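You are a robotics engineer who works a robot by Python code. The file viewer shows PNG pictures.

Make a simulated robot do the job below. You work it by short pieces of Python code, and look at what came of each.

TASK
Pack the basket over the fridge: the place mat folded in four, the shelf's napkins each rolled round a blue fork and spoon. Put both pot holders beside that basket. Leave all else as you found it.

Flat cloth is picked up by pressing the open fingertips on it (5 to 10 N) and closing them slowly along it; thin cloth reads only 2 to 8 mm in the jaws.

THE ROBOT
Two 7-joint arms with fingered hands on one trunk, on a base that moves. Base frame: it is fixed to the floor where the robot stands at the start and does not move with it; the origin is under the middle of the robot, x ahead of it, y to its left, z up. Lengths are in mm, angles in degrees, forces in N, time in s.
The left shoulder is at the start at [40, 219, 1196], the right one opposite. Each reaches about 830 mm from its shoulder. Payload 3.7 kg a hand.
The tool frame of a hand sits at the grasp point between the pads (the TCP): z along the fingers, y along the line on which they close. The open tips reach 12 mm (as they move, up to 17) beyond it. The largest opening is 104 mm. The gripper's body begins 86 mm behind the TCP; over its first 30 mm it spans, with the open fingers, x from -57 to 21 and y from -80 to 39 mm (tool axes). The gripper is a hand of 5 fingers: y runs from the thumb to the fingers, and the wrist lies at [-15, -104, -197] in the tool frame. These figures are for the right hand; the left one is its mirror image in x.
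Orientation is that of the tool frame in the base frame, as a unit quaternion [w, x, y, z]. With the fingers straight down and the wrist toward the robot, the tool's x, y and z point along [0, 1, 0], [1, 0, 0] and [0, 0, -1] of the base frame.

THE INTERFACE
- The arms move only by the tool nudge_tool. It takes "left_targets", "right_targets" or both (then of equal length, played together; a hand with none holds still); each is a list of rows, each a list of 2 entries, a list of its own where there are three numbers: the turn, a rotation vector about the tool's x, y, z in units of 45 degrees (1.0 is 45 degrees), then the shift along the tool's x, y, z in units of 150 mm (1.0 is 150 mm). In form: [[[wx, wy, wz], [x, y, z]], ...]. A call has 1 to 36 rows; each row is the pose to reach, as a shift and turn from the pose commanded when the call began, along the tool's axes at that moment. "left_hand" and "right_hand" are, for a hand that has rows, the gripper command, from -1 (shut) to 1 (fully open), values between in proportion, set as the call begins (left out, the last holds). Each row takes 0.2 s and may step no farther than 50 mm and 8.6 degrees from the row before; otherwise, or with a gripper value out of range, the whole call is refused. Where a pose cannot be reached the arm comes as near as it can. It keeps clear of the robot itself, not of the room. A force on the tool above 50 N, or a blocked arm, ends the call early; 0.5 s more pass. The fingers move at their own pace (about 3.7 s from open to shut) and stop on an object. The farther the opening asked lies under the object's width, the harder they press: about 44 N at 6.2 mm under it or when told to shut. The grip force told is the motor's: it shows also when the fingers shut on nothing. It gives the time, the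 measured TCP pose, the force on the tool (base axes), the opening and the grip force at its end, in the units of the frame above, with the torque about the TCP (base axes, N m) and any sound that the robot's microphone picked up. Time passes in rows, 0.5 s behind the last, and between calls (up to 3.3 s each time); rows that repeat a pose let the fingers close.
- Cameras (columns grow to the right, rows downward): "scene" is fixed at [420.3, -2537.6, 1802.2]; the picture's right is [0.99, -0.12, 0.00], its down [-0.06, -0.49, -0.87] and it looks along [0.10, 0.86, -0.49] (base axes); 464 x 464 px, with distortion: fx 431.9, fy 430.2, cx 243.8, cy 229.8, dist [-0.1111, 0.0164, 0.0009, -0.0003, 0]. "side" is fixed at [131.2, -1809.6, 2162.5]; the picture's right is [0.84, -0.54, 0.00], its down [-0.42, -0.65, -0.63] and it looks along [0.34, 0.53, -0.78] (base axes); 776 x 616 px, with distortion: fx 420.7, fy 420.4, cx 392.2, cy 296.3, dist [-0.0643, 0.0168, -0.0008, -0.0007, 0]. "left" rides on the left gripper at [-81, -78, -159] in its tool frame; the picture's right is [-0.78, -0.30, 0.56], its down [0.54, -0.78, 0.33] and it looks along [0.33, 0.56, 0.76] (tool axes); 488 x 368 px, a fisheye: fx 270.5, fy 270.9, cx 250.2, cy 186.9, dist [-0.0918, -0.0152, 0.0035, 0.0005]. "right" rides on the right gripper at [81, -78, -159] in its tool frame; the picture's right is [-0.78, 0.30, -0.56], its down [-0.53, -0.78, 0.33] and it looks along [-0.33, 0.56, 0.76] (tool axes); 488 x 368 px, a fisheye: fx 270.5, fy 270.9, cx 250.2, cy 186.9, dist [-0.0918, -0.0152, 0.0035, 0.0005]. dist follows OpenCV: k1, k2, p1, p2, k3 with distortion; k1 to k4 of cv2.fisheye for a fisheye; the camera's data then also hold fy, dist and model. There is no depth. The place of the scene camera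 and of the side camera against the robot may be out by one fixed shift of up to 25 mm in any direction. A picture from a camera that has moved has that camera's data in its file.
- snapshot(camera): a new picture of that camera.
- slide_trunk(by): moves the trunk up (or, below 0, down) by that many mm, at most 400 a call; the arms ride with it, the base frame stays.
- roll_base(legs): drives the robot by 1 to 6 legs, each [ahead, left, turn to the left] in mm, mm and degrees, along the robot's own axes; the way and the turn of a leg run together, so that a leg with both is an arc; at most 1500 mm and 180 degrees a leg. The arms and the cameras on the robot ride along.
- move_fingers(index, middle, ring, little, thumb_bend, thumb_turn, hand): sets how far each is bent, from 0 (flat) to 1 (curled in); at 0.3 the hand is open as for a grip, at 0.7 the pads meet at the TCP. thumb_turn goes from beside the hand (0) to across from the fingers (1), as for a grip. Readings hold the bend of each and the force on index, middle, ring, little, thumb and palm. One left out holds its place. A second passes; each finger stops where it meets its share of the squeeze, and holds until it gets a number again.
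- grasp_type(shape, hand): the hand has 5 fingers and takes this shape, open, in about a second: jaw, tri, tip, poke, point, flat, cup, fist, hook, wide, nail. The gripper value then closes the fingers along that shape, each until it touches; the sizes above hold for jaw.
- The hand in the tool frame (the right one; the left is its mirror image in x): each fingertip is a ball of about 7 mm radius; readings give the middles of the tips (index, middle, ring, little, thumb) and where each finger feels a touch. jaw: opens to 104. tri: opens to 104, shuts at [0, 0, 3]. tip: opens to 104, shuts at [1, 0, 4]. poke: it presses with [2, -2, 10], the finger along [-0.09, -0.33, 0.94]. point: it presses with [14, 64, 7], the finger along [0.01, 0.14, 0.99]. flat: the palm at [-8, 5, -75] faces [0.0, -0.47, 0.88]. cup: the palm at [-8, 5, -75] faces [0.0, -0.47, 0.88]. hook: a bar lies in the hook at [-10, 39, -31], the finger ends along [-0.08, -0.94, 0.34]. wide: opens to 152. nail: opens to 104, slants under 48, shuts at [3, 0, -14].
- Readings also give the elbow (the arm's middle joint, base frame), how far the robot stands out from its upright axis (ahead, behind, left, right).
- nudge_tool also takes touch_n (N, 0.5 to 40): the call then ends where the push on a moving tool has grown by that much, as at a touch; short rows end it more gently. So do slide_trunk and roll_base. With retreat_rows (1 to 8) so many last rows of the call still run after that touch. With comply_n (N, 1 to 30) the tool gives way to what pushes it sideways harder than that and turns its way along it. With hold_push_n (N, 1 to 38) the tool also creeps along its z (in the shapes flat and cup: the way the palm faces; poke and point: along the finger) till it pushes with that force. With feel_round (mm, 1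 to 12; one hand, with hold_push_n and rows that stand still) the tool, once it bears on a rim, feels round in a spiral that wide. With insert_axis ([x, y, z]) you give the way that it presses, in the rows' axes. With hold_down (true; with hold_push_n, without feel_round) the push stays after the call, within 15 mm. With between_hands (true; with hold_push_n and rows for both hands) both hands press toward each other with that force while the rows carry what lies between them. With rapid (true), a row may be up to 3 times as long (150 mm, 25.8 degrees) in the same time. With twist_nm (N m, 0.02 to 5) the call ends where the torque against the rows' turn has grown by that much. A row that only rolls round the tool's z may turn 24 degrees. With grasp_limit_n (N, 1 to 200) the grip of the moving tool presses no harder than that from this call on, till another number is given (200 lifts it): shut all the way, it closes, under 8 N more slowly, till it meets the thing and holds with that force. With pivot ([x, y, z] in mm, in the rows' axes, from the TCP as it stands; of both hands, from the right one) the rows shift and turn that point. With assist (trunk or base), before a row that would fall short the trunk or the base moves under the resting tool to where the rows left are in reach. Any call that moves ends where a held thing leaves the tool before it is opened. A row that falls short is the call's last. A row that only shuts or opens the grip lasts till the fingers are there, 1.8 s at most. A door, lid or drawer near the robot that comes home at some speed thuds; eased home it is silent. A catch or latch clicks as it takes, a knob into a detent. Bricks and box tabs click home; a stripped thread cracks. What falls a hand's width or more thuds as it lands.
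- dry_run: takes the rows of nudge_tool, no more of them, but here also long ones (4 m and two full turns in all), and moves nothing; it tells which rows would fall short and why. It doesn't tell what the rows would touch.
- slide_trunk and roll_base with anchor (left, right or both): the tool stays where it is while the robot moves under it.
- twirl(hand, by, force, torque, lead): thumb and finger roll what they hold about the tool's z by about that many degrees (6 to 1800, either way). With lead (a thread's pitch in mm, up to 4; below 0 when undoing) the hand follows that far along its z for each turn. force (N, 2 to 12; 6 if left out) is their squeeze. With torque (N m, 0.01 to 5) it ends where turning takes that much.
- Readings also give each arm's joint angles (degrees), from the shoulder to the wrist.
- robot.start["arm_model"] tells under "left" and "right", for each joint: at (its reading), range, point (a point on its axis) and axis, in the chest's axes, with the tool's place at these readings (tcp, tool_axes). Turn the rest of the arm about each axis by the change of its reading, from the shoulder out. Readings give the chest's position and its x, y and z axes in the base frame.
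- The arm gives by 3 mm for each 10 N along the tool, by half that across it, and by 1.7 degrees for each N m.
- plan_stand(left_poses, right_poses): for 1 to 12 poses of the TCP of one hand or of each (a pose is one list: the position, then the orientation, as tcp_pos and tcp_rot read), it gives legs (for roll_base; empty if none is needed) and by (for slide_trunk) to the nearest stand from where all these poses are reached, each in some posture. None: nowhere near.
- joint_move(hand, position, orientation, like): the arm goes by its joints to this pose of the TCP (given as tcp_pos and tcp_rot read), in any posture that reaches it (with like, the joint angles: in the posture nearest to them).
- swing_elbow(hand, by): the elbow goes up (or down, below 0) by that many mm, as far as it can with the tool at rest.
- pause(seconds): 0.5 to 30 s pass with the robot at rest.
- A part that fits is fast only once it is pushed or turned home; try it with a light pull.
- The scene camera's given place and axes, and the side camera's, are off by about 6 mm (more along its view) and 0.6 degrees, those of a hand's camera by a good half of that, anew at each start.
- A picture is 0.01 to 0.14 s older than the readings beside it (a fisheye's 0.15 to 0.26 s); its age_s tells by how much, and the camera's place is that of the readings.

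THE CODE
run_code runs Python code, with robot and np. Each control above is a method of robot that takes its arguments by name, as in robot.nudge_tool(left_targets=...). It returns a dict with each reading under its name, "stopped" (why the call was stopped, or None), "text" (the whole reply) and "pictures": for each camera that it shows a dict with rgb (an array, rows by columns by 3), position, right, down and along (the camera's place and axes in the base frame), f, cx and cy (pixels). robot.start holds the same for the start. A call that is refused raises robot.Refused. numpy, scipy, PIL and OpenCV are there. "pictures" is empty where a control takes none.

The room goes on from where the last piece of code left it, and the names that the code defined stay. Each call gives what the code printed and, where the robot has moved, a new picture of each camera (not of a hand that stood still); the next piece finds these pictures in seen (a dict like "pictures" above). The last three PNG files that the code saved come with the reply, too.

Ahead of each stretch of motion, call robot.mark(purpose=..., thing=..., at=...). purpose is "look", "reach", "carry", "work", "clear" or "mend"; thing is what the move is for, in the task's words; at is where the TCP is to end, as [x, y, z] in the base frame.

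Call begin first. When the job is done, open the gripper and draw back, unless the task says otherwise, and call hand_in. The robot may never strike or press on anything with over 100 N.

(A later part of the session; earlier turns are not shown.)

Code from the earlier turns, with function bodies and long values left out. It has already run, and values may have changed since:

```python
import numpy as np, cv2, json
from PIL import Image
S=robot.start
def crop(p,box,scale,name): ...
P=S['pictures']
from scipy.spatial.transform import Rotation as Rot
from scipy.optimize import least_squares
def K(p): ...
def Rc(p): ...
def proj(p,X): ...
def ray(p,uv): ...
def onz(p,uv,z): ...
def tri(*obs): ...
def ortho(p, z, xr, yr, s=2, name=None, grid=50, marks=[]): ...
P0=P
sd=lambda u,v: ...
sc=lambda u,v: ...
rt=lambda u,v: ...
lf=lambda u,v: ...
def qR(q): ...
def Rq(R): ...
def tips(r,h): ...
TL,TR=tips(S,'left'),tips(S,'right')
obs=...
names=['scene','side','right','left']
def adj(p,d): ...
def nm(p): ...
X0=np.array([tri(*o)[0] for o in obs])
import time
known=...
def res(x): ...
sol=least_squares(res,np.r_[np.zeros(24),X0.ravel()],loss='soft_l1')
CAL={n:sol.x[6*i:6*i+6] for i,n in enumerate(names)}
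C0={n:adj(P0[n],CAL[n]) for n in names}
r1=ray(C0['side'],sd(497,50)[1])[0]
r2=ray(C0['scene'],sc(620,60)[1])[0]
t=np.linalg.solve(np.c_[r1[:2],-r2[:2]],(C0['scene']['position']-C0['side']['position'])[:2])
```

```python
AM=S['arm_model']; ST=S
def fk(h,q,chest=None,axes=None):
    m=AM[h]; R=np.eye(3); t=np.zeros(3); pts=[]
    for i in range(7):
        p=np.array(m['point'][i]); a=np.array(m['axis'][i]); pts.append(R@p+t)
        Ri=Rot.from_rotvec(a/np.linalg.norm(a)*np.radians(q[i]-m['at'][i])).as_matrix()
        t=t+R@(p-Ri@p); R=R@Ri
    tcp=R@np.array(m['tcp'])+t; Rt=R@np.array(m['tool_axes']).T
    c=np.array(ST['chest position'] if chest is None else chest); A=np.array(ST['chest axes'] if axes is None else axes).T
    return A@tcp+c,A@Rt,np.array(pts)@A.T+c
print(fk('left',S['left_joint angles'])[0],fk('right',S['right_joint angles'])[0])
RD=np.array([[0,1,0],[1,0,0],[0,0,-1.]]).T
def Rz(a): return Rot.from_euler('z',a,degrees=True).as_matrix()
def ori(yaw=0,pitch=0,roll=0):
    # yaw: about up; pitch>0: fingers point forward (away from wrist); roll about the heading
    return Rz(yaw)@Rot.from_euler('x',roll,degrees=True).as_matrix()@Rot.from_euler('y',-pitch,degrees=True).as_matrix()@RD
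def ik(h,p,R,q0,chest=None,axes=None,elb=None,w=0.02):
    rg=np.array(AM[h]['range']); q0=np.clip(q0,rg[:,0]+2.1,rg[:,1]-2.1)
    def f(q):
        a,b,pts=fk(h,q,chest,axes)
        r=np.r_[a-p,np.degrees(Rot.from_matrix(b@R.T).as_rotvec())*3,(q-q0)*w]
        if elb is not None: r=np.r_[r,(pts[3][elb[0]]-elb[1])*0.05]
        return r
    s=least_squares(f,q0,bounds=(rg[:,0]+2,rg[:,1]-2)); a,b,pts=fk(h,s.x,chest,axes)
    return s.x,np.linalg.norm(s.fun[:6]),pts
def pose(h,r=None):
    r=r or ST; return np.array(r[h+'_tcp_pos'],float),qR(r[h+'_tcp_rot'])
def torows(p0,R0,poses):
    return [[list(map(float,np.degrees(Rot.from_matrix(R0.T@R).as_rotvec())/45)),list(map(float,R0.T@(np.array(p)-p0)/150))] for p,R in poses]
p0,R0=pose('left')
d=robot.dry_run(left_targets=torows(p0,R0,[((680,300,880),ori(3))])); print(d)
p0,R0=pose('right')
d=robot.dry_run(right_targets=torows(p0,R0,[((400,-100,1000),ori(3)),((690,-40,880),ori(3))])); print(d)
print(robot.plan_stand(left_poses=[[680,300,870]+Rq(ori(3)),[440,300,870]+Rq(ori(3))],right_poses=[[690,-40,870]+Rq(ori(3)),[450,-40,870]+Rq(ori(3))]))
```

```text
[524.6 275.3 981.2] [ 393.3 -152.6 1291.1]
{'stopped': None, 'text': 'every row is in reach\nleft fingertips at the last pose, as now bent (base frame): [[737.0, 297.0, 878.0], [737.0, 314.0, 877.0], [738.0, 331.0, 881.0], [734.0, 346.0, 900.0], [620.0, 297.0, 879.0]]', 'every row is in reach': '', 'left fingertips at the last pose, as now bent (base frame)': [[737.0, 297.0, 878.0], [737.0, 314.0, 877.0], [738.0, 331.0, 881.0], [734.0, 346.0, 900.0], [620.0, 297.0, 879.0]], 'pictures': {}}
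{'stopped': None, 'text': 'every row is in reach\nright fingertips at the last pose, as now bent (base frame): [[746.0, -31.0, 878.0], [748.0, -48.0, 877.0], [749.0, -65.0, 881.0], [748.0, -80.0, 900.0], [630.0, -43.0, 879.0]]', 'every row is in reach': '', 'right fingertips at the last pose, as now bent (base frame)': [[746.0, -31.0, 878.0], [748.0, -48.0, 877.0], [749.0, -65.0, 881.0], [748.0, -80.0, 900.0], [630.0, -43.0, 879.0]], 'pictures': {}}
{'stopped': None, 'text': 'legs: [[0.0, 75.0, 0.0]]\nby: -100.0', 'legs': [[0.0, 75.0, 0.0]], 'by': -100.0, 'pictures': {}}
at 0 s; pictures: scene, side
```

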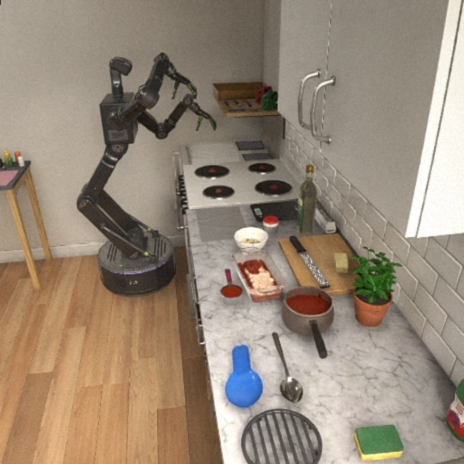

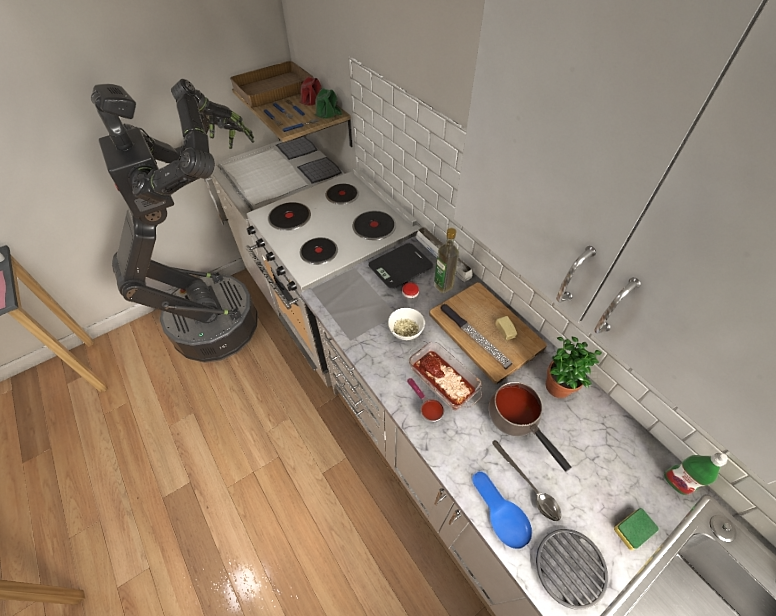

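```python
rng=np.random.default_rng(0)
def chestof(x,y,hd,z): return np.array([x,y,z])+Rz(hd)@[2.5,0,0],Rz(hd).T
def family(h,p,R,stand,n=40):
    c,A=chestof(*stand); rg=np.array(AM[h]['range']); out=[]
    for i in range(n):
        q0=rng.uniform(rg[:,0],rg[:,1]); q,e,pts=ik(h,np.array(p,float),R,q0,c,A,w=0.002)
        if e<1: out.append((q,pts[3]))
    return out
def show(h,p,R,stand,n=30):
    f=family(h,p,R,stand,n); print(h,p,stand,len(f))
    for sg in(-1,1):
        g=sorted([a for a in f if np.sign(a[0][5])==sg],key=lambda a:a[1][2])
        for q,e in ([g[0],g[len(g)//2],g[-1]] if g else []): print('   ',q.round(),e.round())
t=time.time()
st=(0,0,0,1195)
show('left',(680,300,870),ori(3),st);show('left',(440,300,870),ori(3),st);show('left',(440,300,870),ori(-20),st)
show('right',(690,-40,870),ori(3),st);show('right',(450,-40,870),ori(3),st);show('right',(650,50,1200),ori(3),st)
print(time.time()-t)
```

```text
left (680, 300, 870) (0, 0, 0, 1195) 17
    [ 49.   7.   6.  56.   4. -69.  -7.] [ 292.  261. 1006.]
    [ 59.  31. -49.  56.  43. -58.  21.] [ 287.  368. 1063.]
    [ 98.  -6. 145.  56. -95. -26. -59.] [ 356.  197. 1226.]
    [  52.   22.  -24.   56. -153.   65. -170.] [ 285.  330. 1026.]
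    [ 90. -14. 121.  56. 105.  38. 123.] [ 352.  160. 1186.]
    [ 98.  -6. 145.  56.  85.  26. 121.] [ 356.  197. 1226.]
left (440, 300, 870) (0, 0, 0, 1195) 21
    [ 14.  -8.  25. 121.   1. -97. -23.] [135. 182. 895.]
    [ 65.  73. -88. 121.  36. -57.  69.] [ 143.  516. 1148.]
    [-53. 145.   3. 121.   9. -33. 140.] [ 260.  400. 1336.]
    [  87.   71. -114.  121. -144.   53. -104.] [ 158.  514. 1181.]
    [111. -21. 144. 121. 144.  53.  55.] [ 326.  117. 1288.]
    [112. -20. 145. 121. 145.  52.  54.] [ 327.  123. 1294.]
left (440, 300, 870) (0, 0, 0, 1195) 20
    [  23.  -12.   37.  116.    8. -107.  -53.] [178. 165. 914.]
    [ 36.  73. -54. 116.  55. -47.  27.] [ 112.  518. 1117.]
    [-64. 113.  31. 116.  45. -25.  57.] [ 168.  507. 1240.]
    [  14.    2.   25.  116. -158.  102.  145.] [137. 240. 894.]
    [ 105.   72. -134.  116. -130.   30. -133.] [ 152.  516. 1211.]
    [-52. 145.  -3. 116. 146.  20. -20.] [ 256.  402. 1341.]
right (690, -40, 870) (0, 0, 0, 1195) 16
    [ 56. -19.   5.  42. -20. -62.   9.] [ 300. -119. 1042.]
    [ 61.  -2. -44.  42.  19. -62.  30.] [ 325. -194. 1058.]
    [  90.   -0. -129.   42.   89.  -37.   54.] [ 357. -202. 1183.]
    [  56.  -18.    2.   42.  162.   62. -170.] [ 301. -123. 1042.]
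    [  87.    2. -120.   42. -100.   41. -127.] [ 357. -212. 1170.]
    [  94.   -4. -145.   42.  -75.   31. -127.] [ 356. -183. 1201.]
right (450, -40, 870) (0, 0, 0, 1195) 14
    [ 10. -17. -20. 114. -21. -92.   8.] [ 112. -122.  902.]
    [ 39.  21. -58. 114.  14. -95.  59.] [ 240. -316.  968.]
    [ 109.    9. -139.  114.   45.  -54.  125.] [ 343. -257. 1285.]
    [  12.  -12.  -23.  114.  162.   93. -167.] [ 123. -146.  898.]
    [  78.   27. -102.  114. -145.   79.  -86.] [ 324. -346. 1130.]
    [ 114.    3. -145.  114. -135.   48.  -47.] [ 336. -224. 1311.]
right (650, 50, 1200) (0, 0, 0, 1195) 14
    [ 96. -21. -17.  31.   6. -91.  24.] [ 330. -100. 1247.]
    [ 99. -15. -41.  31.  31. -89.  31.] [ 336. -123. 1261.]
    [114. -10. -97.  31.  89. -75.  39.] [ 324. -145. 1317.]
    [  98.  -17.  -34.   31. -157.   90. -151.] [ 335. -116. 1256.]
    [ 117.  -11. -108.   31.  -80.   72. -141.] [ 318. -142. 1329.]
    [ 123.  -15. -136.   31.  -50.   65. -145.] [ 302. -126. 1350.]
20.37367343902588
at 0 s; pictures: none, as the robot has not moved
```

```python
from scipy.spatial.transform import Slerp
from scipy.interpolate import PchipInterpolator
LOG=[]
def rep(r,hs=('left','right')):
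    print('t',r.get('time_s'),'stopped:',r['stopped'])
    for h in hs:
        if h+'_tcp_pos' not in r: continue
        p,R=pose(h,r); e=Rot.from_matrix(R@RD.T).as_euler('ZYX',degrees=True)*[1,-1,1]
        print(' ',h,p,'ypr',e,'F',r[h+'_contact_force'],'w',r[h+'_width'],'g',r[h+'_grasp_force'],'ff',r[h+'_finger forces'],'\n      q',np.round(r[h+'_joint angles']),'elb',r[h+'_elbow'])
    ex=[l for l in r['text'].split('\n') if not l.startswith(('left_','right_','time_s','trunk travel','robot x','stands out','chest'))]
    print('  base',r.get('robot x, y, heading'),'chest z',r.get('chest position',[0,0,0])[2],ex)
def upd(r,hs=('left','right'),show=True):
    global ST
    if 'left_tcp_pos' in r: ST=r
    LOG.append(r)
    if show: rep(r,hs)
    return r
def curve(p0,R0,way,smooth=True):
    Ps=np.array([p0]+[np.array(w[0],float) for w in way]); Rs=[R0]
    for w in way: Rs.append(Rs[-1] if len(w)<2 or w[1] is None else w[1])
    return Ps,Rot.from_matrix(np.array(Rs))
def plan(ways,step=40,rstep=7,smooth=True,ease=True):
    # ways: {hand:[(p,R),...]} with the same number of waypoints
    cv={h:curve(*pose(h),w) for h,w in ways.items()}
    seg=np.max([np.maximum(np.linalg.norm(np.diff(P_,axis=0),axis=1)/step,np.degrees((R_[1:]*R_[:-1].inv()).magnitude())/rstep) for P_,R_ in cv.values()],axis=0)
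    seg=np.maximum(seg,1e-3); T=np.r_[0,np.cumsum(seg)]
    tt=np.linspace(0,T[-1],600); dense={}
    for h,(P_,R_) in cv.items():
        pp=PchipInterpolator(T,P_)(tt) if smooth and len(T)>2 else np.stack([np.interp(tt,T,P_[:,i]) for i in range(3)],1)
        dense[h]=(pp,Slerp(T,R_)(np.clip(tt,0,T[-1])))
    ds=np.max([np.maximum(np.linalg.norm(np.diff(pp,axis=0),axis=1)/step,np.degrees((rr[1:]*rr[:-1].inv()).magnitude())/rstep) for pp,rr in dense.values()],axis=0)
    s=np.r_[0,np.cumsum(ds+1e-9)]; L=s[-1]
    if ease and L>2.5:
        n=int(np.ceil(L+1)); wts=np.ones(n); wts[0]=wts[-1]=0.5
    else:
        n=max(1,int(np.ceil(L-1e-3))); wts=np.ones(n)
    ss=np.cumsum(wts)/wts.sum()*L; ti=np.clip(np.interp(ss,s,tt),0,T[-1]); out={}
    for h,(P_,R_) in cv.items():
        pp=np.stack([np.interp(ti,tt,dense[h][0][:,i]) for i in range(3)],1); rr=Slerp(T,R_)(ti).as_matrix()
        out[h]=list(zip(pp,rr))
    return out
def gv(w): return float(np.clip(2*w/104-1,-1,1))
def go(left=None,right=None,lw=None,rw=None,step=40,rstep=7,hold=0,dry=False,smooth=True,ease=True,**kw):
    ways={h:w for h,w in(('left',left),('right',right)) if w is not None}
    pl=plan(ways,step,rstep,smooth,ease); rows={h:torows(*pose(h),v+[v[-1]]*hold) for h,v in pl.items()}
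    n=len(next(iter(rows.values())))
    if n>36: raise Exception('too many rows %d'%n)
    a={h+'_targets':v for h,v in rows.items()}
    if dry:
        d=robot.dry_run(**a); print(n,'rows:',d['text'].split('\n')[0] if d['text'].startswith('every') else d['text']); return pl
    if lw is not None: a['left_hand']=gv(lw)
    if rw is not None: a['right_hand']=gv(rw)
    return upd(robot.nudge_tool(**a,**kw),tuple(ways))
def rel(left=None,right=None,n=1,hold=0,lw=None,rw=None,**kw):
    a={}
    for h,d in(('left',left),('right',right)):
        if d is None: continue
        R=pose(h)[1]; v=R.T@np.array(d,float)/150
        a[h+'_targets']=[[[0,0,0],list(map(float,v*min(1,(i+1)/n)))] for i in range(n+hold)]
    if lw is not None: a['left_hand']=gv(lw)
    if rw is not None: a['right_hand']=gv(rw)
    return upd(robot.nudge_tool(**a,**kw),tuple(h for h,d in(('left',left),('right',right)) if d is not None))
def cam(n,p=None):
    p=p or robot.snapshot(camera=n)['pictures'][n]
    return adj(p,CAL[n]) if n in('scene','side') else p
q0=np.array(S['right_joint angles'])
for tgt in [(450,-100,1020),(400,-150,1100)]:
  for like in ([45,10,-30,105,10,-105,30],[70,35,-70,110,40,-90,60]):
    q1,e,pts=ik('right',np.array(tgt,float),ori(3),np.array(like,float)); print(tgt,q1.round(),e,pts[3])
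    for s in np.linspace(0,1,7):
        a,b,pts=fk('right',q0+(q1-q0)*s); print('   ',a.round(),pts[3].round(),pts[5].round())
```

```text
(450, -100, 1020) [  54.   26.  -45.  124.   35. -113.   56.] 0.021473622310979514 [ 285.6 -344.9 1038.2]
    [ 393. -153. 1291.] [ 226. -423. 1354.] [ 289. -170. 1488.]
    [ 337.   21. 1301.] [ 264. -411. 1316.] [ 317. -151. 1442.]
    [ 308.   84. 1412.] [ 293. -398. 1269.] [ 336. -137. 1395.]
    [ 401.   47. 1480.] [ 311. -385. 1214.] [ 348. -127. 1348.]
    [ 531.  -17. 1389.] [ 316. -372. 1156.] [ 353. -121. 1303.]
    [ 557.  -61. 1190.] [ 308. -359. 1096.] [ 352. -119. 1259.]
    [ 450. -100. 1020.] [ 286. -345. 1038.] [ 346. -120. 1217.]
(450, -100, 1020) [  72.   36.  -65.  124.   48. -100.   71.] 0.003102214100159618 [ 295.3 -392.5 1119.8]
    [ 393. -153. 1291.] [ 226. -423. 1354.] [ 289. -170. 1488.]
    [ 340.    6. 1294.] [ 253. -418. 1323.] [ 317. -158. 1444.]
    [ 319.   74. 1387.] [ 275. -413. 1287.] [ 338. -148. 1397.]
    [ 408.   57. 1440.] [ 290. -408. 1248.] [ 350. -139. 1350.]
    [ 523.    7. 1356.] [ 299. -403. 1207.] [ 356. -132. 1304.]
    [ 545.  -43. 1176.] [ 301. -398. 1163.] [ 354. -125. 1259.]
    [ 450. -100. 1020.] [ 295. -393. 1120.] [ 346. -120. 1217.]
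(400, -150, 1100) [  74.   42.  -48.  133.   63. -113.   69.] 0.025694848631960112 [ 280.9 -419.6 1142.8]
    [ 393. -153. 1291.] [ 226. -423. 1354.] [ 289. -170. 1488.]
    [ 317.   11. 1314.] [ 249. -422. 1324.] [ 301. -164. 1453.]
    [ 279.   60. 1437.] [ 266. -421. 1291.] [ 308. -161. 1419.]
    [ 365.   19. 1508.] [ 278. -421. 1255.] [ 310. -160. 1386.]
    [ 482.  -38. 1425.] [ 285. -420. 1218.] [ 309. -162. 1355.]
    [ 498.  -86. 1246.] [ 286. -420. 1180.] [ 304. -165. 1325.]
    [ 400. -150. 1100.] [ 281. -420. 1143.] [ 296. -170. 1297.]
(400, -150, 1100) [  81.   46.  -55.  133.   66. -107.   72.] 0.0056082872106534 [ 272.9 -433.9 1170. ]
    [ 393. -153. 1291.] [ 226. -423. 1354.] [ 289. -170. 1488.]
    [ 319.    5. 1311.] [ 245. -425. 1326.] [ 301. -166. 1454.]
    [ 282.   58. 1427.] [ 259. -426. 1297.] [ 308. -164. 1420.]
    [ 366.   24. 1495.] [ 269. -428. 1266.] [ 310. -164. 1387.]
    [ 478.  -31. 1416.] [ 275. -430. 1234.] [ 309. -165. 1355.]
    [ 495.  -82. 1243.] [ 276. -432. 1202.] [ 304. -167. 1325.]
    [ 400. -150. 1100.] [ 273. -434. 1170.] [ 296. -170. 1297.]
at 0 s; pictures: none, as the robot has not moved
```

```python
print(onz(C0['right'],[rt(518,424)[1],rt(14,445)[1],rt(200,218)[1],rt(352,712)[1]],855), onz(C0['left'],[lf(1056,76)[1],lf(748,912)[1]],855))
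L=[((530,280,960),ori(3)),((580,295,925),ori(3)),((670,308,900),ori(3))]
R=[((440,-100,1060),ori(3)),((560,-55,935),ori(3)),((685,-38,900),ori(3))]
go(left=L,right=R,dry=True)
robot.mark(purpose='reach',thing='place mat',at=[685,-38,900])
r=go(left=L,right=R,lw=48,rw=48)
```

```text
[[720.3 -71.  855. ]
 [408.1 339.  855. ]
 [704.5 344.1 855. ]
 [427.1 -75.1 855. ]] [[724.  -70.6 855. ]
 [409.6 340.9 855. ]]
15 rows: every row is in reach
t 4.2 stopped: None
  left [670.1 308.9 899.9] ypr [ 2.8 -0.2 -0.1] F [-0.3, -0.3, -0.4] w 48.2 g 0.0 ff [0.1, 0.0, 0.1, 0.0, 0.1, 0.1] 
      q [ 49.  18.  -9.  64.  18. -74.   3.] elb [281.9, 312.0, 1011.0]
  right [684.1 -38.2 900.9] ypr [ 2.8  0.2 -0. ] F [-0.1, 0.2, -0.2] w 47.5 g 0.1 ff [0.0, 0.1, 0.0, 0.0, 0.0, 0.0] 
      q [  84.    8.  -99.   51. -119.   53. -126.] elb [355.0, -243.0, 1157.9]
  base [0.1, -0.4, -0.0] chest z 1194.6 ["left joints allow a turn about the tool's z of: [50.0, -80.0]", "right joints allow a turn about the tool's z of: [40.0, -20.0]"]
at 4 s; pictures: scene, right, left, side
```

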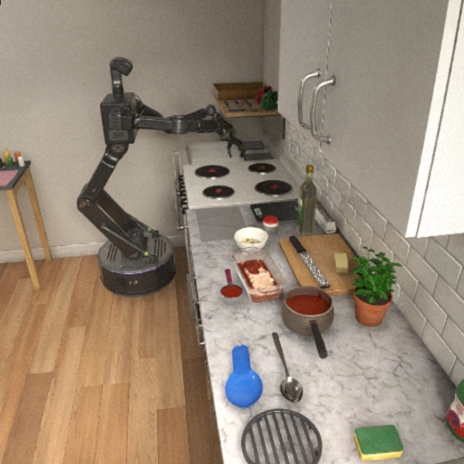

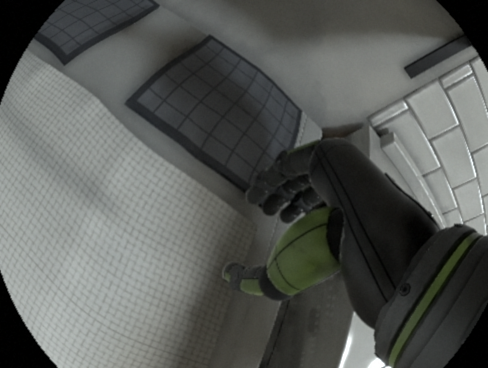

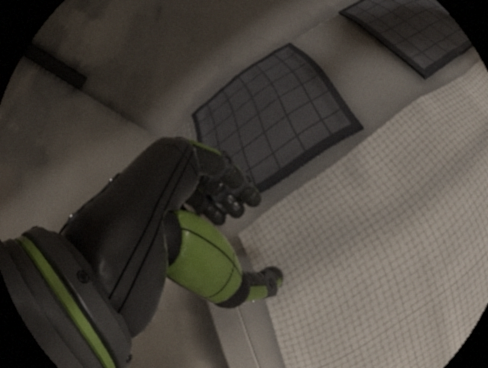

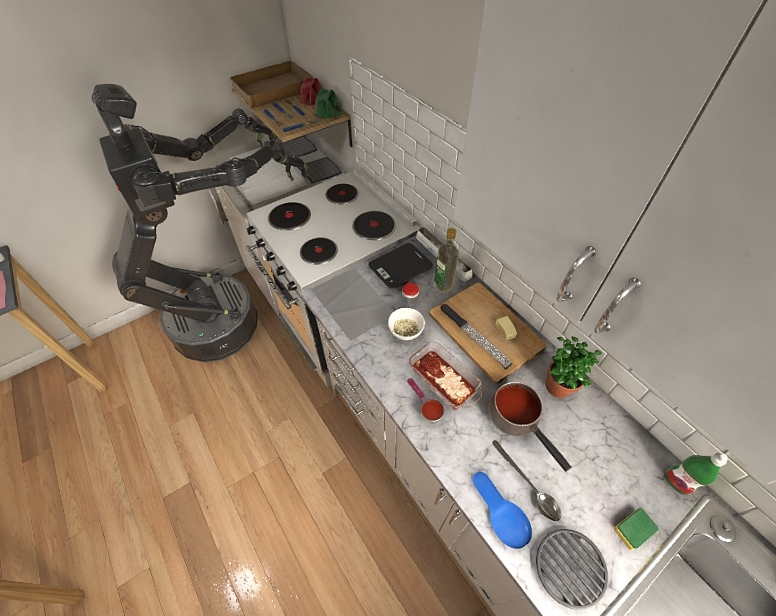

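```python
def both(z,xr,yr,s=2,grid=50):
    for h,n in(('left','a.png'),('right','b.png')):
        ortho(cam(h),z,xr[h] if isinstance(xr,dict) else xr,yr[h] if isinstance(yr,dict) else yr,s,n,grid,marks=tips(ST,h))
def hadj(n,p):
    # apply the hand camera's mount correction (found at the start) in the camera's own axes
    d=CAL[n]; A0=Rc(P0[n]); A=Rc(p); T=A.T@A0
    return adj(p,np.r_[T@d[:3]*0,T@d[3:]])
def cam(n,p=None):
    p=p or robot.snapshot(camera=n)['pictures'][n]
    return adj(p,CAL[n]) if n in('scene','side') else hadj(n,p)
both(855,(580,940),{'left':(60,440),'right':(-160,220)},2.4)
print(ST['left_fingertips'],ST['right_fingertips'])
for h in('left','right'): print(proj(cam(h),tips(ST,h)))
```

```text
[[-5.8, 31.6, 3.9], [11.4, 31.2, 4.1], [27.3, 31.6, -0.4], [42.0, 33.1, -12.0], [1.0, -31.8, 3.0]] [[5.6, 30.7, 3.6], [-11.1, 30.7, 3.6], [-26.9, 31.4, -0.7], [-41.4, 33.1, -11.9], [-0.6, -31.8, 3.5]]
[[248.5 198. ]
 [232.1 209.6]
 [214.  217.4]
 [191.5 220.8]
 [267.1 276.4]]
[[251.5 197.7]
 [267.5 208.7]
 [285.4 216.4]
 [307.3 220. ]
 [230.8 274.6]]
at 4 s; pictures: a.png, b.png
```

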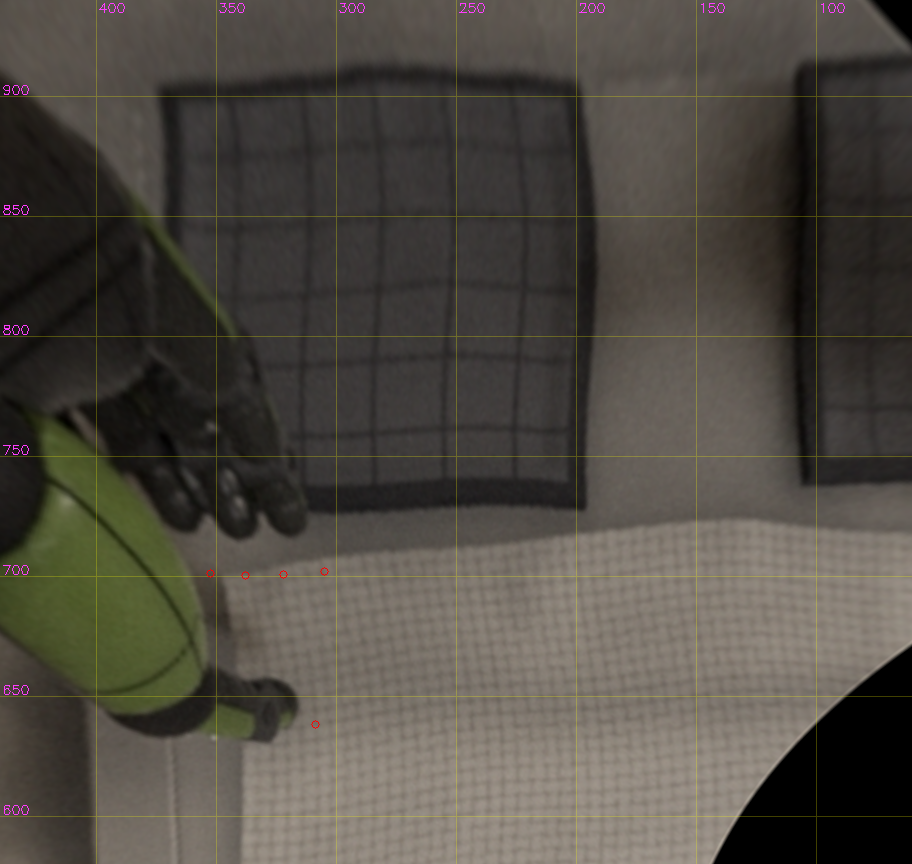

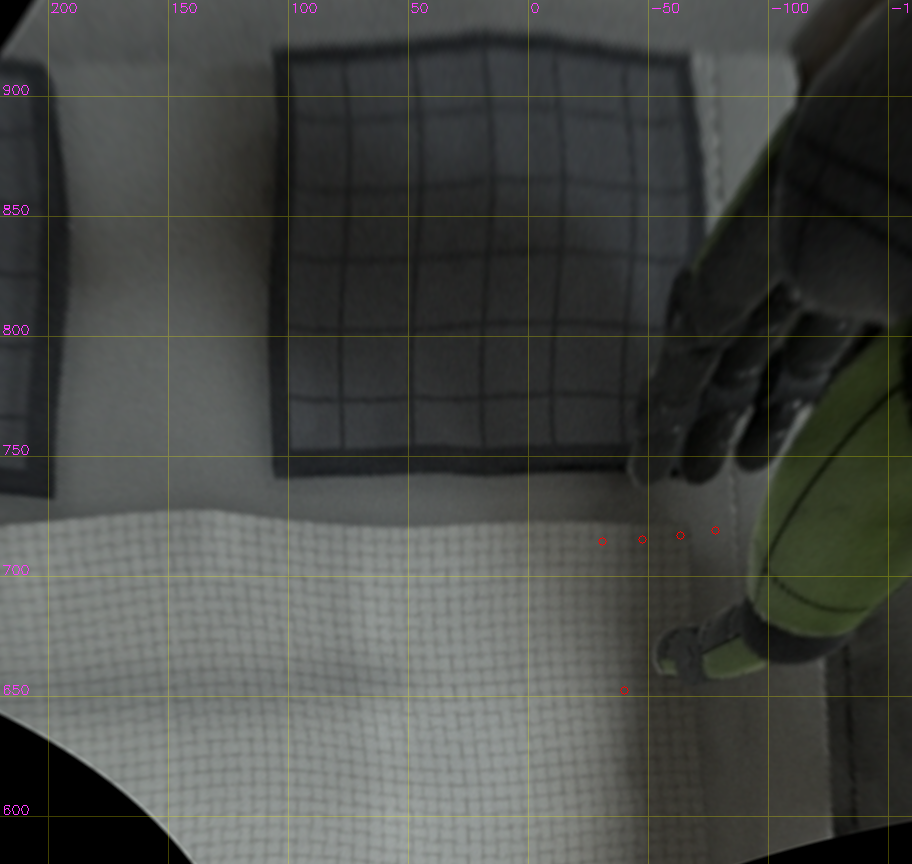

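```python
robot.mark(purpose='reach',thing='place mat',at=[684,-40,866])
r=go(left=[((667,311,880),ori(3)),((667,311,858),ori(3))],right=[((684,-40,880),ori(3)),((684,-40,858),ori(3))],step=8,touch_n=3,ease=False)
```

```text
t 6.7 stopped: stopped in row 6 (right hand): the force on the tool changed by as much as was asked; the commanded pose now lies on the row's line, as far along as the tool got
  left [668.1 310.6 863.2] ypr [ 3.2  0.3 -0.2] F [-0.3, 0.4, 1.5] w 47.7 g 0.1 ff [0.0, 0.1, 0.1, 0.0, 0.1, 0.1] 
      q [ 46.  17.  -9.  62.  18. -69.   3.] elb [272.0, 309.9, 998.0]
  right [684.3 -39.8 862.7] ypr [ 3.2  0.1 -0.1] F [0.0, -0.2, 1.2] w 47.7 g 0.0 ff [0.0, 0.0, 0.1, 0.1, 0.0, 0.0] 
      q [  80.    6. -100.   47. -120.   49. -127.] elb [352.0, -235.0, 1137.1]
  base [0.1, -0.4, -0.0] chest z 1194.6 ["left joints allow a turn about the tool's z of: [50.0, -70.0]", "right joints allow a turn about the tool's z of: [40.0, -20.0]", "stopped in row 6 (right hand): the force on the tool changed by as much as was asked; the commanded pose now lies on the row's line, as far along as the tool got"]
at 7 s; pictures: scene, right, left, side
```

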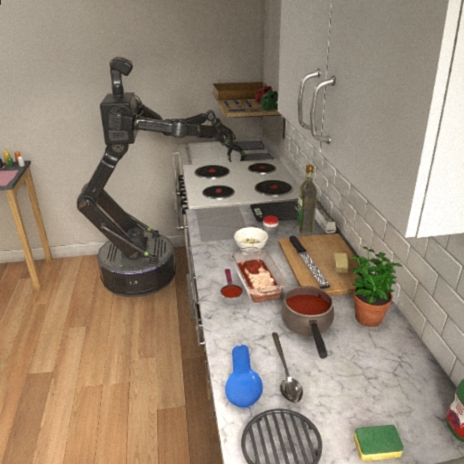

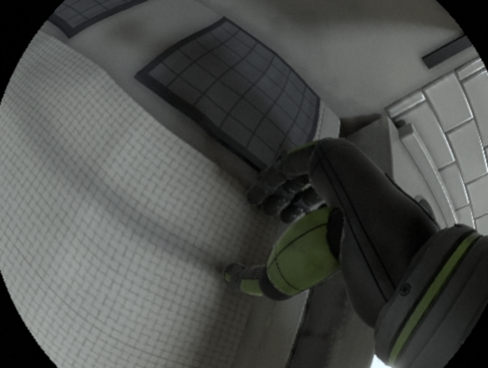

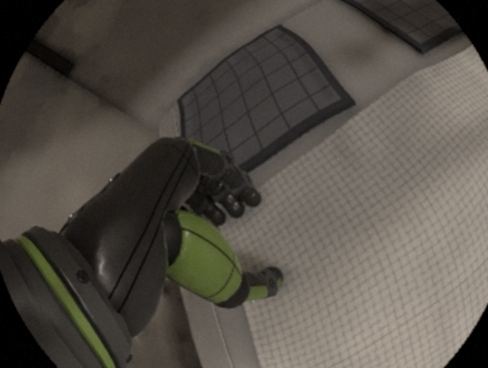

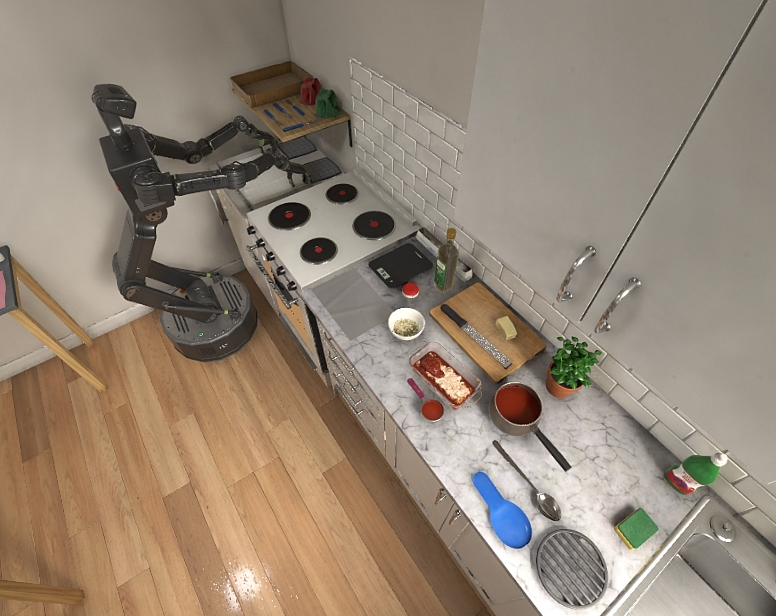

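```python
robot.mark(purpose='work',thing='place mat',at=[684,-40,861])
r=rel(left=(0,0,0),right=(0,0,0),n=1,hold=3,hold_push_n=7)
r=rel(left=(0,0,0),right=(0,0,0),n=1,hold=9,hold_push_n=7,lw=0,rw=0)
```

```text
t 8.0 stopped: None
  left [667.8 310.7 862.7] ypr [ 3.2  0.6 -0.3] F [-0.6, 0.1, 7.7] w 46.9 g 0.0 ff [0.1, 0.0, 0.1, 0.0, 0.1, 0.1] 
      q [ 46.  17.  -9.  61.  18. -68.   2.] elb [272.0, 309.1, 998.0]
  right [684.1 -39.8 862.3] ypr [3.2 0.4 0.1] F [0.3, -0.2, 6.8] w 48.3 g 0.1 ff [0.0, 0.0, 0.1, 0.0, 0.0, 0.1] 
      q [  80.    6. -100.   47. -120.   48. -127.] elb [351.9, -233.3, 1135.9]
  base [0.1, -0.4, -0.0] chest z 1194.8 ["left joints allow a turn about the tool's z of: [50.0, -70.0]", "right joints allow a turn about the tool's z of: [30.0, -20.0]"]
t 13.0 stopped: None
  left [668.5 309.5 864. ] ypr [ 3.2  0.5 -0.3] F [0.7, -1.5, 6.7] w 0.0 g 43.7 ff [0.1, 0.0, 0.0, 0.1, 0.1, 0.0] 
      q [ 46.  17.  -9.  61.  18. -68.   3.] elb [273.1, 309.1, 999.1]
  right [684.4 -37.9 862.7] ypr [3.4 0.3 0.3] F [0.2, 2.0, 6.6] w 0.0 g 44.1 ff [0.0, 0.0, 0.0, 0.1, 0.0, 0.0] 
      q [  80.    6. -100.   46. -120.   48. -127.] elb [352.0, -232.1, 1136.0]
  base [0.1, -0.4, -0.0] chest z 1194.8 ["left joints allow a turn about the tool's z of: [50.0, -70.0]", "right joints allow a turn about the tool's z of: [30.0, -20.0]"]
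at 13 s; pictures: scene, right, left, side
```

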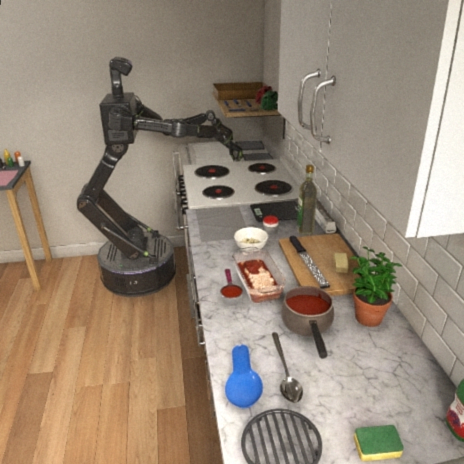

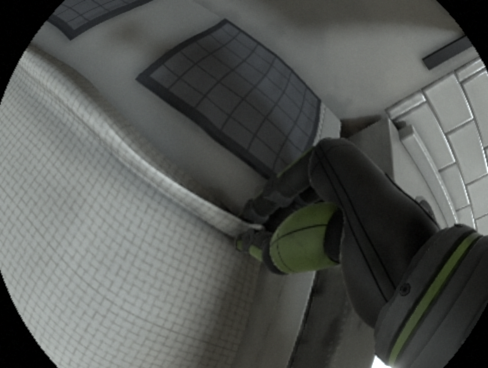

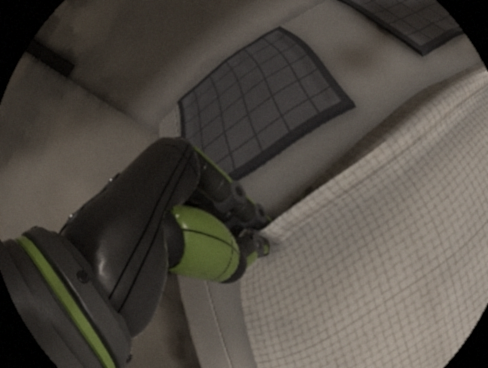

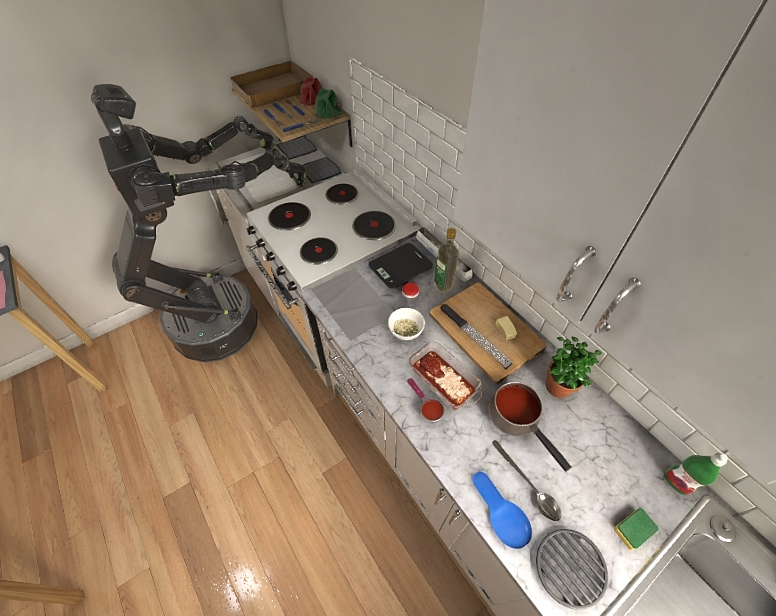

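```python
crop(seen['left'],(170,120,400,320),4,'a.png');crop(seen['right'],(100,120,330,320),4,'b.png')
L=[((650,309,890),ori(3,5)),((600,307,935),ori(3,12)),((550,305,960),ori(3,18))]
R=[((666,-38,890),ori(3,5)),((616,-40,935),ori(3,12)),((566,-42,960),ori(3,18))]
L2=L+[((480,304,925),ori(3,22)),((425,304,880),ori(3,25))]
R2=R+[((497,-43,925),ori(3,22)),((442,-43,880),ori(3,25))]
pl=go(left=L2,right=R2,dry=True,step=20)
for h in pl:
    q=np.array(ST[h+'_joint angles'])
    for p,R_ in pl[h][::2]:
        q,e,pts=ik(h,p,R_,q); print(h,p,q.round(),round(e,1),pts[3].round(),pts[5].round())
```

```text
17 rows: every row is in reach
left [663.6 309.4 871.8] [ 45.  17.  -9.  64.  17. -69.   3.] 0.0 [268. 312. 994.] [ 552.  319. 1066.]
left [639.9 308.6 901.1] [ 38.  19.  -7.  79.  17. -73.   6.] 0.0 [242. 323. 973.] [ 513.  317. 1085.]
left [611.4 307.5 926.9] [ 33.  21.  -4.  92.  17. -76.   8.] 0.0 [217. 333. 957.] [ 472.  315. 1102.]
left [579.7 306.1 948.7] [ 27.  22.  -2. 104.  18. -78.   9.] 0.0 [191. 340. 943.] [ 429.  313. 1114.]
left [543.8 304.9 959.5] [ 20.  23.   2. 115.  18. -78.  11.] 0.0 [157. 346. 928.] [ 382.  311. 1114.]
left [508.8 304.2 944.2] [ 11.  23.   5. 122.  17. -75.  11.] 0.0 [113. 345. 913.] [ 342.  311. 1093.]
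left [476.7 304.  922.9] [  1.  22.   7. 127.  16. -69.  10.] 0.0 [ 63. 340. 902.] [ 305.  310. 1066.]
left [446.  304.  899.6] [ -9.  20.  10. 130.  15. -62.   9.] 0.0 [ 13. 332. 899.] [ 270.  310. 1038.]
left [425. 304. 880.] [-16.  18.  11. 131.  15. -55.   8.] 0.0 [-24. 324. 902.] [ 246.  310. 1015.]
right [679.5 -37.9 871. ] [  81.    8. -100.   51. -122.   49. -123.] 0.0 [ 352. -241. 1140.] [ 570.  -60. 1065.]
right [655.9 -38.2 901.3] [  83.   15. -101.   68. -133.   54. -110.] 0.0 [ 349. -280. 1156.] [ 531.  -60. 1085.]
right [627.4 -39.5 926.9] [  85.   20. -100.   82. -141.   60. -101.] 0.0 [ 344. -308. 1167.] [ 490.  -62. 1102.]
right [595.7 -40.9 948.7] [  86.   24. -100.   95. -147.   66.  -94.] 0.0 [ 337. -330. 1173.] [ 446.  -64. 1114.]
right [559.8 -42.1 959.5] [  86.   27. -101.  106. -154.   73.  -88.] 0.0 [ 331. -345. 1172.] [ 400.  -66. 1114.]
right [525.4 -42.8 944.2] [  84.   28. -103.  113. -160.   79.  -83.] 0.0 [ 327. -351. 1159.] [ 360.  -66. 1093.]
right [493.7 -43.  922.9] [  94.   23. -121.  119. -162.   80.  -63.] 0.0 [ 340. -324. 1207.] [ 324.  -67. 1066.]
right [463.1 -43.  899.6] [ 102.   11. -137.  122. -162.   83.  -43.] 0.0 [ 350. -265. 1246.] [ 289.  -67. 1038.]
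right [442. -43. 880.] [ 102.    3. -145.  123. -162.   86.  -32.] 0.0 [ 353. -222. 1248.] [ 265.  -67. 1015.]
at 13 s; pictures: scene, side, a.png, b.png
```

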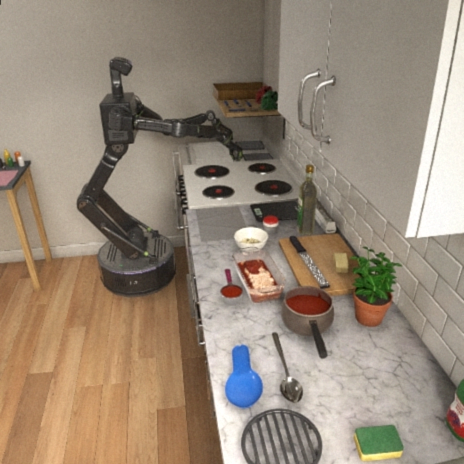

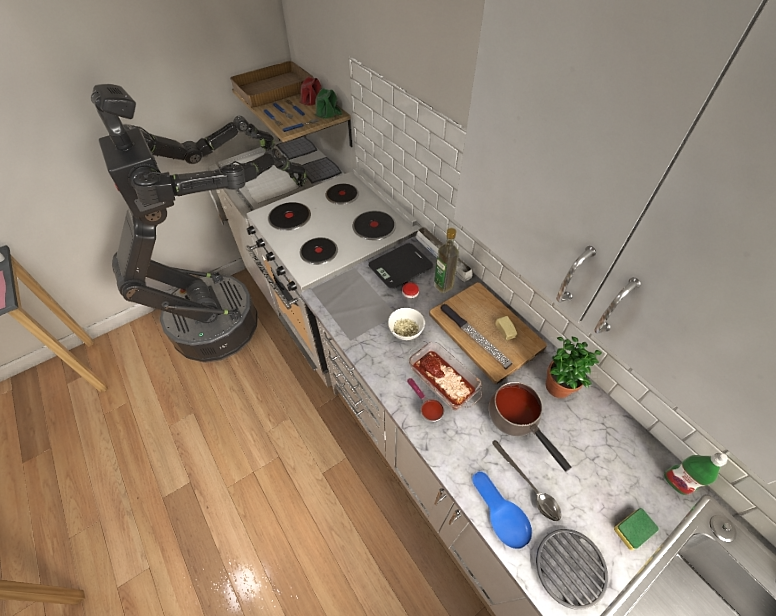

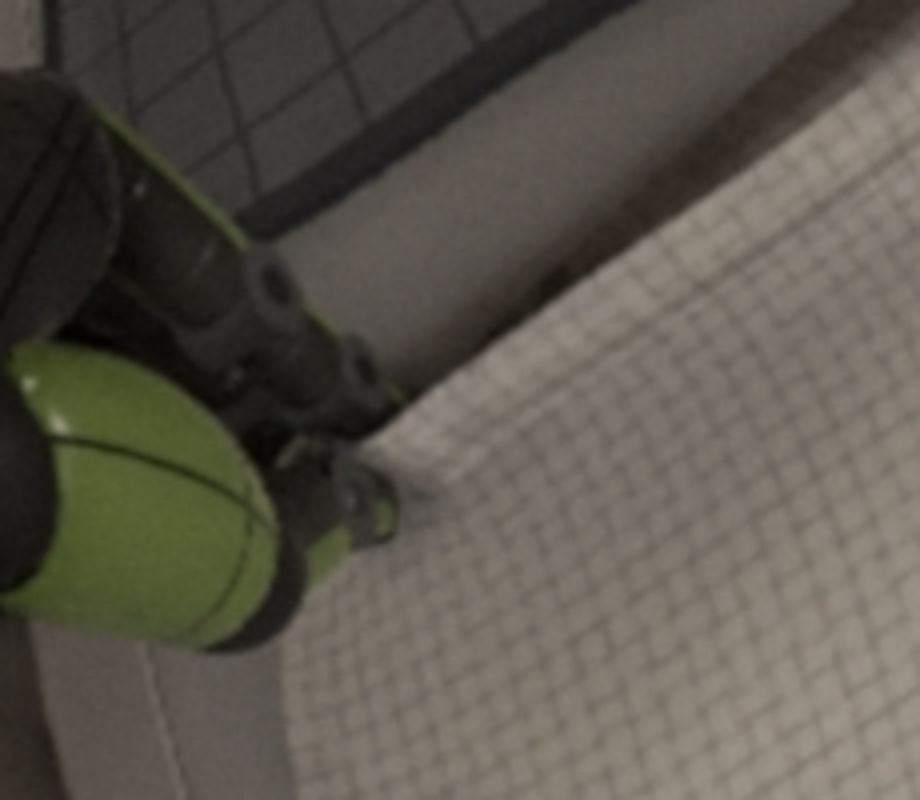

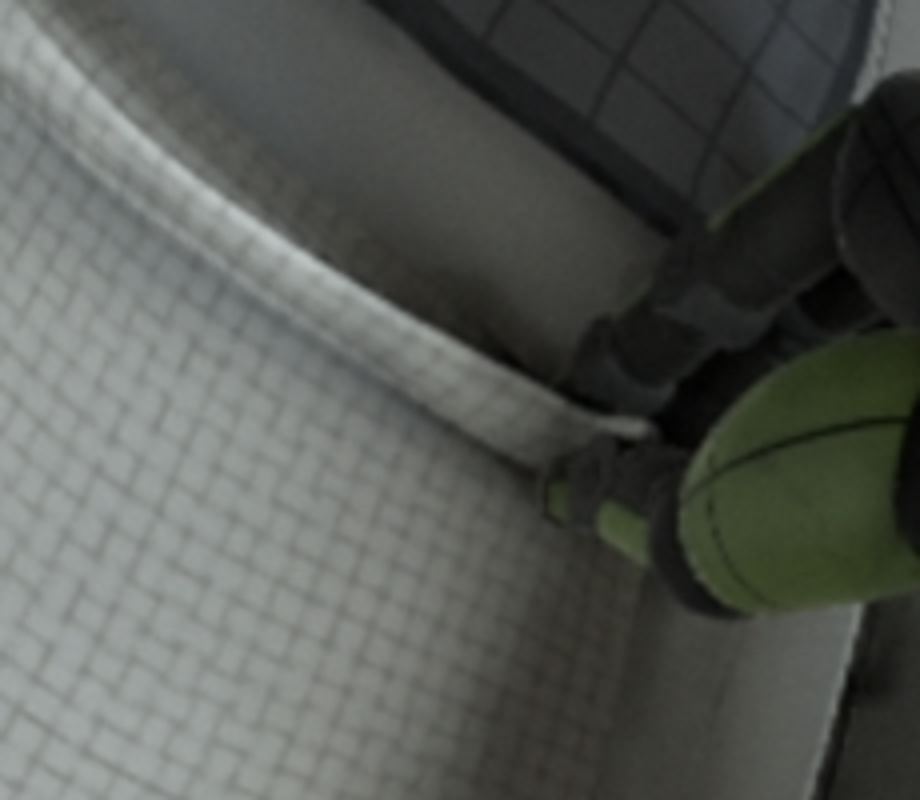

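```python
robot.mark(purpose='work',thing='place mat',at=[566,-42,960])
r=upd(robot.swing_elbow(hand='left',by=-15),('left',))
L=[((652,308,890),ori(3,4)),((600,306,935),ori(3,9)),((550,304,960),ori(3,12))]
R=[((668,-38,890),ori(3,4)),((616,-40,935),ori(3,9)),((566,-42,960),ori(3,12))]
r=go(left=L,right=R,step=18)
```

```text
t 13.5 stopped: None
  left [668.5 309.  864. ] ypr [ 3.1  0.6 -0.4] F [0.6, -0.9, 6.3] w 0.0 g 44.1 ff [0.0, 0.0, 0.0, 0.1, 0.1, 0.0] 
      q [ 46.  16.  -6.  61.  16. -69.   1.] elb [274.1, 302.0, 995.9]
  base [0.1, -0.4, -0.0] chest z 1193.9 []
t 16.6 stopped: None
  left [547.7 303.6 957.5] ypr [ 3.  11.5  0.5] F [-0.1, -1.1, -0.2] w 0.0 g 43.9 ff [0.0, 0.0, 0.0, 0.1, 0.1, 0.0] 
      q [ 25.  21.   2. 111.  17. -87.   8.] elb [185.1, 332.1, 934.9]
  right [566.2 -43.2 956.5] ypr [ 3.  11.4 -0.6] F [-0.3, 1.0, -0.1] w 0.0 g 44.2 ff [0.0, 0.0, 0.0, 0.1, 0.1, 0.1] 
      q [  90.   25. -102.  101. -142.   70.  -92.] elb [334.9, -338.0, 1192.0]
  base [0.1, -0.4, -0.0] chest z 1194.2 ["left joints allow a turn about the tool's z of: [200.0, -200.0]", "right joints allow a turn about the tool's z of: [140.0, -50.0]"]
at 17 s; pictures: scene, right, left, side
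```

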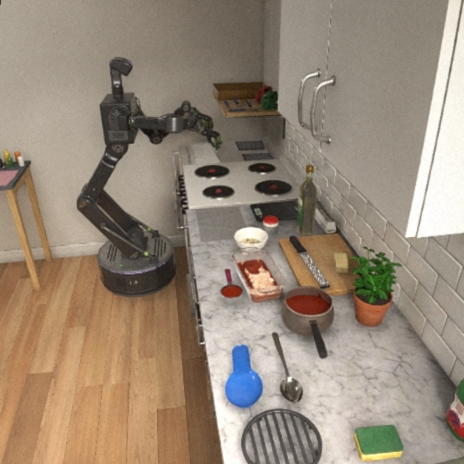

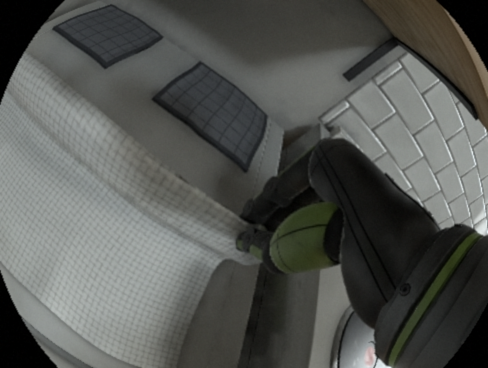

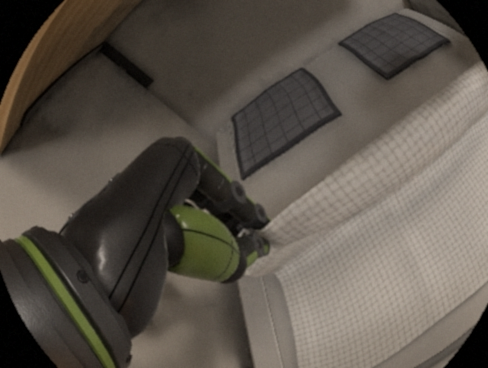

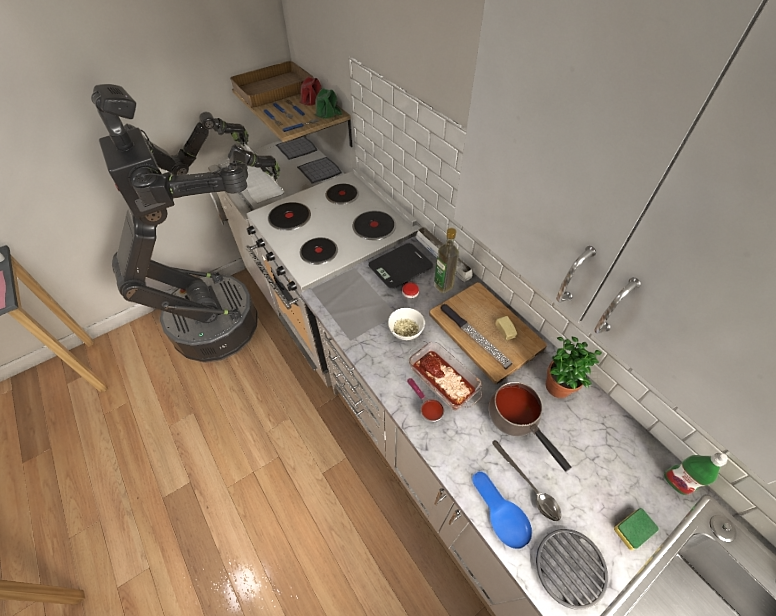

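```python
both(852,(340,700),{'left':(0,420),'right':(-160,260)},2.2)
crop(seen['side'],(200,110,340,230),7,'c.png')
```

```text
at 17 s; pictures: a.png, b.png, c.png
```

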